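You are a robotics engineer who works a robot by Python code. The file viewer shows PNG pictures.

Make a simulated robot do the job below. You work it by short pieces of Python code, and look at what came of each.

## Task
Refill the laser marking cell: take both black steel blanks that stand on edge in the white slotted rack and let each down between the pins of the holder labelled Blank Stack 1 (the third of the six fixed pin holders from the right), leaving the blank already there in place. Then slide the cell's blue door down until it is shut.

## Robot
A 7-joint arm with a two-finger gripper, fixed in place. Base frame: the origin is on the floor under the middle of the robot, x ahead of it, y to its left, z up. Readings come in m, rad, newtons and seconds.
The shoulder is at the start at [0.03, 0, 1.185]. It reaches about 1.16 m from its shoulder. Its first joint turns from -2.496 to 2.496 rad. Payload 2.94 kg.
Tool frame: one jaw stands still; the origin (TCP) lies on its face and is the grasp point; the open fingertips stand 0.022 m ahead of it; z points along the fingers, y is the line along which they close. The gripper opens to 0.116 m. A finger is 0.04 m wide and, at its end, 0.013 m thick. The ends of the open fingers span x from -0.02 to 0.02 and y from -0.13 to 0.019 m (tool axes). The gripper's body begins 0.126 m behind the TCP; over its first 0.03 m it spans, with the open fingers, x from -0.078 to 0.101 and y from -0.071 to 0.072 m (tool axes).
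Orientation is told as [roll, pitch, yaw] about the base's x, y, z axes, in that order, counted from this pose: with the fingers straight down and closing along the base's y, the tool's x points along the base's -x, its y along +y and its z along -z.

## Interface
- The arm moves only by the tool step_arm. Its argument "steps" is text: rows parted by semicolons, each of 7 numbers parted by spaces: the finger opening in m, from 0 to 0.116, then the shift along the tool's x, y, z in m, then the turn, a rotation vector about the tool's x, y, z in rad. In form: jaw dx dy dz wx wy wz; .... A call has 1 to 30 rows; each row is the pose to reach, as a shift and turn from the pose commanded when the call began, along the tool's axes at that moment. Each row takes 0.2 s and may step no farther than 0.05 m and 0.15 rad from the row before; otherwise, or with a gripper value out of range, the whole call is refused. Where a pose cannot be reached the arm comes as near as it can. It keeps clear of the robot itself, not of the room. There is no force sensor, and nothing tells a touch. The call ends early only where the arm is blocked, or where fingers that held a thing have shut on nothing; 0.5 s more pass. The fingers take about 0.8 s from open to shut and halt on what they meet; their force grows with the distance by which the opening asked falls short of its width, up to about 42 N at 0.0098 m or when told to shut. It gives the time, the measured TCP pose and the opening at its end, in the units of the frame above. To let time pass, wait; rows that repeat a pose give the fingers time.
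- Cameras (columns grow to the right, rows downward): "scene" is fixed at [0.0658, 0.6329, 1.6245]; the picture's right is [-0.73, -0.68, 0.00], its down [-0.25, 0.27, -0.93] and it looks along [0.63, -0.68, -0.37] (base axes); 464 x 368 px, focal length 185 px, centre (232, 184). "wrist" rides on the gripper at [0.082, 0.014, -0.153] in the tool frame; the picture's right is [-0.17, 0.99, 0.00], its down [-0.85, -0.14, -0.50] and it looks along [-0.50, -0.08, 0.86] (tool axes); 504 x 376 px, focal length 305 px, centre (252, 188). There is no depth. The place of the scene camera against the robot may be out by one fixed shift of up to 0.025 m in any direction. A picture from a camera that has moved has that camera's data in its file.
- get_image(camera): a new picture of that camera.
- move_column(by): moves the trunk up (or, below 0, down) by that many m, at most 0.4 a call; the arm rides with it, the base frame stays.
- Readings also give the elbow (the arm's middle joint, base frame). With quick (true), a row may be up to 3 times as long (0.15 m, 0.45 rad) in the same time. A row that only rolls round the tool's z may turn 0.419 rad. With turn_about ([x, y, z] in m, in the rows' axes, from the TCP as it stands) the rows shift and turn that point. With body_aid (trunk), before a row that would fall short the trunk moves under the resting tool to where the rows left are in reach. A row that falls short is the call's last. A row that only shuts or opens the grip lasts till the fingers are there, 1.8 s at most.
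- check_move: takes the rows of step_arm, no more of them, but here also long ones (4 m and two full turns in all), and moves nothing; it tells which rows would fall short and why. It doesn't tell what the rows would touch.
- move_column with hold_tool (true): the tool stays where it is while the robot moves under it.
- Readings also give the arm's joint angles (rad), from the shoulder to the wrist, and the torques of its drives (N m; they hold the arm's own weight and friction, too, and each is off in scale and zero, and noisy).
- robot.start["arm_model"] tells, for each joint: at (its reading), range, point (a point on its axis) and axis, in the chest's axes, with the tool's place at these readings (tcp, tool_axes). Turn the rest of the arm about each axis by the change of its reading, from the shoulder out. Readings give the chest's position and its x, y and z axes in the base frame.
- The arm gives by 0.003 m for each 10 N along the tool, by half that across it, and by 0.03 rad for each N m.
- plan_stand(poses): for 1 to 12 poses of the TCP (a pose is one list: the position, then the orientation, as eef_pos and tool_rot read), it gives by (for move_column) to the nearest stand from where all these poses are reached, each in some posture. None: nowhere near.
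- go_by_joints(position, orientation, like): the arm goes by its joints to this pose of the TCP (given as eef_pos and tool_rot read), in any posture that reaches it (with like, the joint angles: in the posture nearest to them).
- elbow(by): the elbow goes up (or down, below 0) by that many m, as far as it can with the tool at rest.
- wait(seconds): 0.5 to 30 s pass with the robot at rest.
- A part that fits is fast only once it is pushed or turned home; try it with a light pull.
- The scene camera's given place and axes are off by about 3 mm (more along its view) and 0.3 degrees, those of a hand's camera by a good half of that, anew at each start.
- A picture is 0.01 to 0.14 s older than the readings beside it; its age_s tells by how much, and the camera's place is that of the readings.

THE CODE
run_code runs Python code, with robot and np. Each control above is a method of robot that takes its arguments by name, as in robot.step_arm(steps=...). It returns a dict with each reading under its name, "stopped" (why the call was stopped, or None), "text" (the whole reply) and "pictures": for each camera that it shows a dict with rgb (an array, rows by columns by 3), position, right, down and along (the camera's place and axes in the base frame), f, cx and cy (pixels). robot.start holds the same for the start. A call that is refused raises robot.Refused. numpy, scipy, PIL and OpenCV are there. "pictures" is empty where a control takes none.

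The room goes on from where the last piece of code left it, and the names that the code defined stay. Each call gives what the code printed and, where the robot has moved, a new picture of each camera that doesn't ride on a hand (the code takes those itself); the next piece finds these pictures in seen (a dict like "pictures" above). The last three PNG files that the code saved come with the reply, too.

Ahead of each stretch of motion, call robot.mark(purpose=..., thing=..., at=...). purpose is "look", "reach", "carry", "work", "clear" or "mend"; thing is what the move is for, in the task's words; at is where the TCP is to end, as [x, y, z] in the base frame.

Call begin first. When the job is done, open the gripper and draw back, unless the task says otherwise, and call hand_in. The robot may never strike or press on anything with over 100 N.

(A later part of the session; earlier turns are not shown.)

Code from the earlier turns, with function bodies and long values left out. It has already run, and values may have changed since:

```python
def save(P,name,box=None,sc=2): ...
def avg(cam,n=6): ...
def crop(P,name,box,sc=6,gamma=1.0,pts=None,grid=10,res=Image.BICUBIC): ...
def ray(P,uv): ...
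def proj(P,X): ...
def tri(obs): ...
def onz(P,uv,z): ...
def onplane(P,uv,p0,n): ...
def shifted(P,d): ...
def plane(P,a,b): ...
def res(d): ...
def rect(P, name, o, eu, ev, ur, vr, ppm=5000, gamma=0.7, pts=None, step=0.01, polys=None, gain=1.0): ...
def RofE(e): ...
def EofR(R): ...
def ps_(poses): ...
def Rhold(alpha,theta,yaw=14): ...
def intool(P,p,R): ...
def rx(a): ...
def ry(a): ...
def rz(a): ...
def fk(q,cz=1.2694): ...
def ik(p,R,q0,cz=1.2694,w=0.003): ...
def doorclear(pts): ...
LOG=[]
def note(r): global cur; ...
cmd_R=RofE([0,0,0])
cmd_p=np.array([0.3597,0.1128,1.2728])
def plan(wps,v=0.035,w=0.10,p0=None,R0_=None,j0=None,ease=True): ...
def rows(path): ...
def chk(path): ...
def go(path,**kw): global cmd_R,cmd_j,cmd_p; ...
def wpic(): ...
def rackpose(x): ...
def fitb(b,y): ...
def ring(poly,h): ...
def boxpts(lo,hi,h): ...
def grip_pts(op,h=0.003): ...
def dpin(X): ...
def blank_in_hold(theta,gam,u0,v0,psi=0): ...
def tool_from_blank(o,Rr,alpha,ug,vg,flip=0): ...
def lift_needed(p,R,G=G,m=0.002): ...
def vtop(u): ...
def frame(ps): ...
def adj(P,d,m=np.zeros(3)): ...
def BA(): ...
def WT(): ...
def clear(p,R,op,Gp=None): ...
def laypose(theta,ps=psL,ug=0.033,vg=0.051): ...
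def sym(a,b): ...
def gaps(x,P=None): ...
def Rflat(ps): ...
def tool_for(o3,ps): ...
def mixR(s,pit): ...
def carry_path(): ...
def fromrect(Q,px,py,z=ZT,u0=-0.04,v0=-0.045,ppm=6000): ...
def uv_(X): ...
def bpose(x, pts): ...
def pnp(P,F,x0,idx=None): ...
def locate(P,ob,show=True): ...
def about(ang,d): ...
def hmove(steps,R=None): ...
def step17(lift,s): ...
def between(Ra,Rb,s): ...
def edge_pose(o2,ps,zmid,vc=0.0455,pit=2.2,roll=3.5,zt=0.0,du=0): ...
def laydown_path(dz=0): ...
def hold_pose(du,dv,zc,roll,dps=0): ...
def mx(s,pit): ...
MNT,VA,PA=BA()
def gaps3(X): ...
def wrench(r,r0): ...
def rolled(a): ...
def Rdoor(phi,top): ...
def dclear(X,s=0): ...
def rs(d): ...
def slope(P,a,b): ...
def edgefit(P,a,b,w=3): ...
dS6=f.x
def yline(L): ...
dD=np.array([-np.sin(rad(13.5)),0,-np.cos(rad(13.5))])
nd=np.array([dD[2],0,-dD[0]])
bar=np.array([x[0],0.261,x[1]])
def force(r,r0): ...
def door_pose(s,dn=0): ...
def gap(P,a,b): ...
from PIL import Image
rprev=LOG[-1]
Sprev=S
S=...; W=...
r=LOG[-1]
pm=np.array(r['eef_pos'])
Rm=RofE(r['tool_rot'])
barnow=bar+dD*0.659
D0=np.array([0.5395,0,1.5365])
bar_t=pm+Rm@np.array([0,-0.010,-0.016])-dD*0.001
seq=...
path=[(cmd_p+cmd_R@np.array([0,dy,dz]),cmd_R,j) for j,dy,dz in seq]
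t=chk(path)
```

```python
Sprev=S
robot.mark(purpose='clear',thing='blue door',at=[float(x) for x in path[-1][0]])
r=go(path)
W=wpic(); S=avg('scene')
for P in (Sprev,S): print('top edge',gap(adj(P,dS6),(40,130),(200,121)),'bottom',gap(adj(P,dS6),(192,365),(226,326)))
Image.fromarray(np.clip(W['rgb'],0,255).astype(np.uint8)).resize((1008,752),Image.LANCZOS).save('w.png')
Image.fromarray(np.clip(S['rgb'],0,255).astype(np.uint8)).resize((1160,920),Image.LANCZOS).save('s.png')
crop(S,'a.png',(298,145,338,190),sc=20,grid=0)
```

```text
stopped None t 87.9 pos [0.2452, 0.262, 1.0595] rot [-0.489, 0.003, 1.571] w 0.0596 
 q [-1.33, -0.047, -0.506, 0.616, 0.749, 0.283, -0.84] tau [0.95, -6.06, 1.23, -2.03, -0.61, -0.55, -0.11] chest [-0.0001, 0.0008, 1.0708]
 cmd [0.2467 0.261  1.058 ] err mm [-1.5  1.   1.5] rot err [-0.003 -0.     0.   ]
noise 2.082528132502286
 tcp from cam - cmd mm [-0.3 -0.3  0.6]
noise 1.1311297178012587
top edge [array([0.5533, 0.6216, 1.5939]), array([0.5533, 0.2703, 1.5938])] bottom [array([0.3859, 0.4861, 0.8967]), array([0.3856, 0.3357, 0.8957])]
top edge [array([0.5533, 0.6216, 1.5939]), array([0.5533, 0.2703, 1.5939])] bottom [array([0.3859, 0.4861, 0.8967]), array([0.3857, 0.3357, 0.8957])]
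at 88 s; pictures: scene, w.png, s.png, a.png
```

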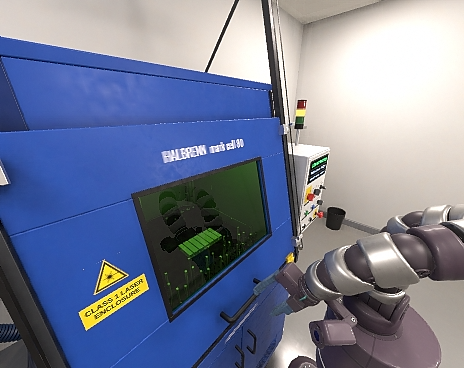

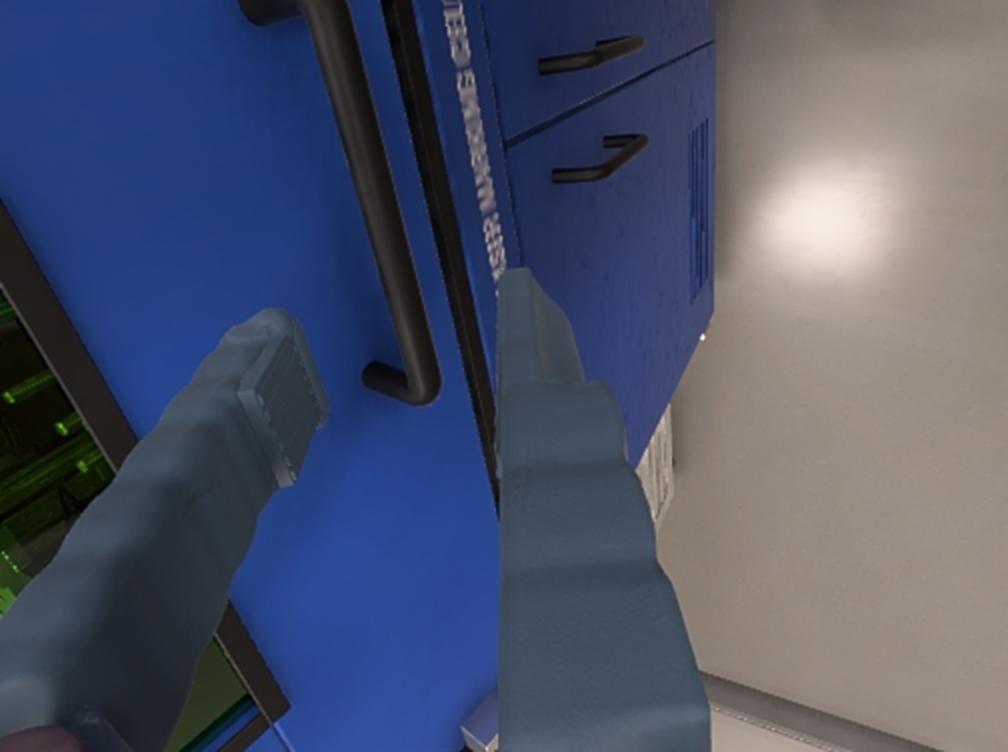

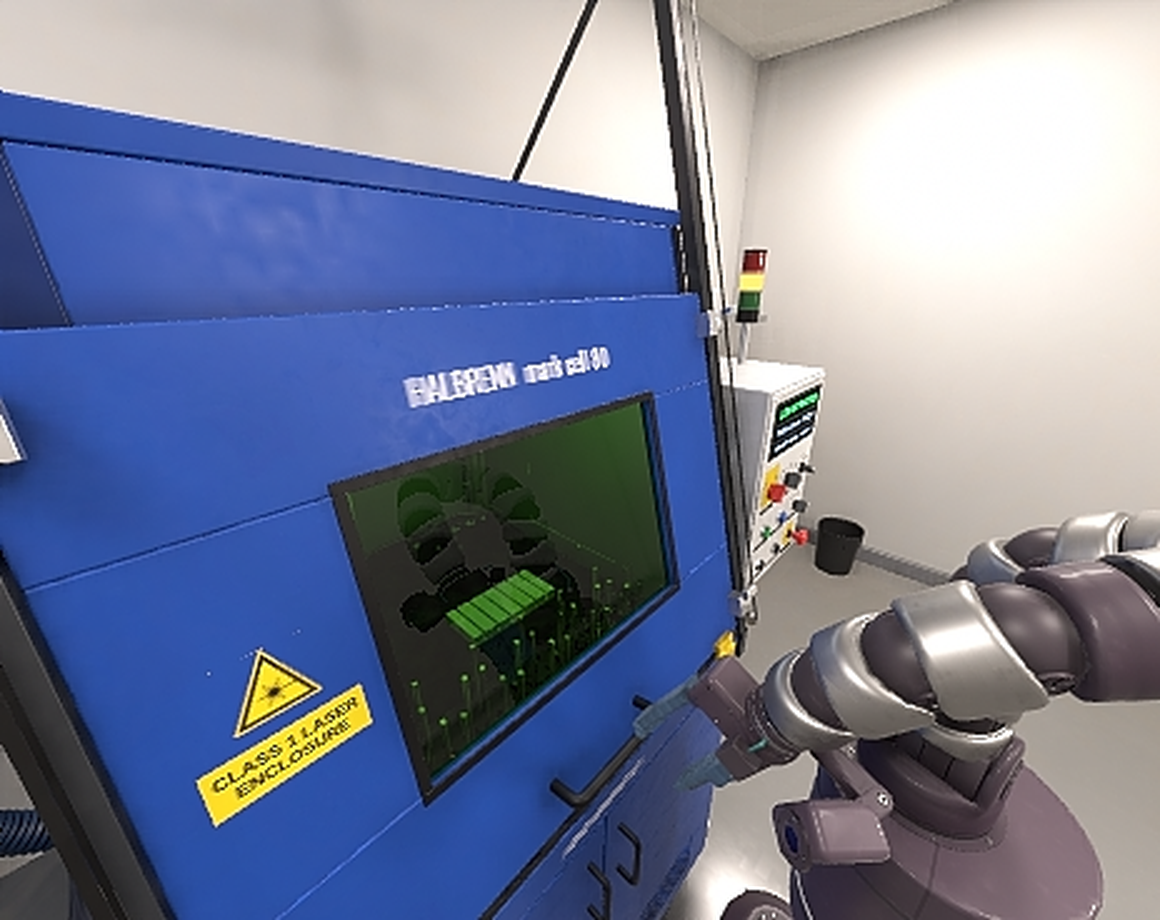

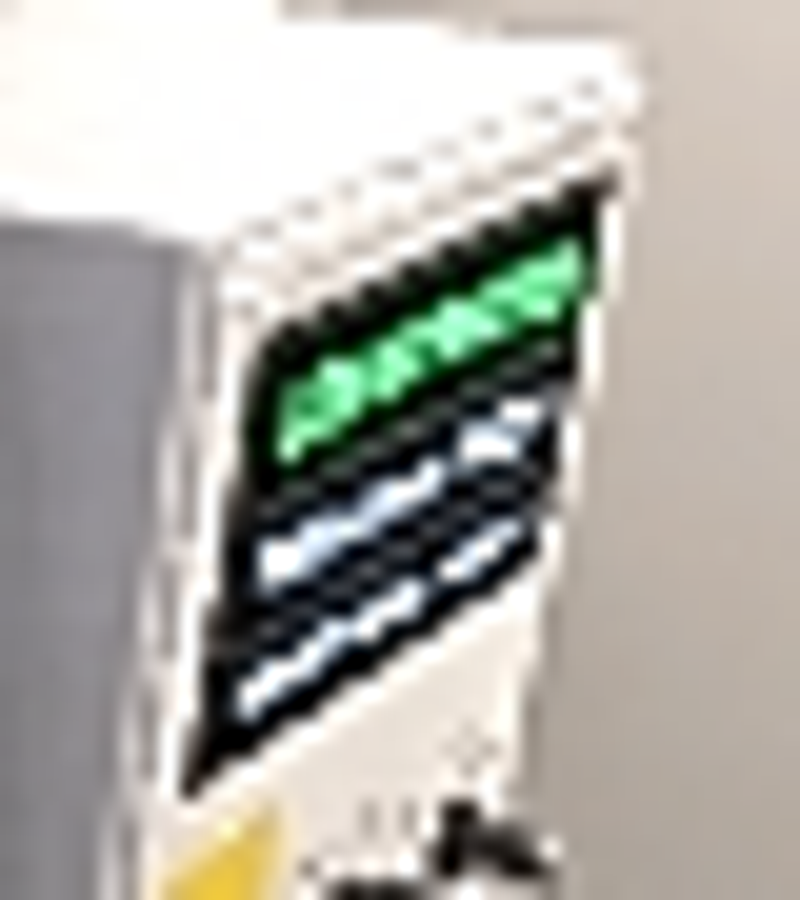

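Request:
hand_in()

```text
Handed in.
```

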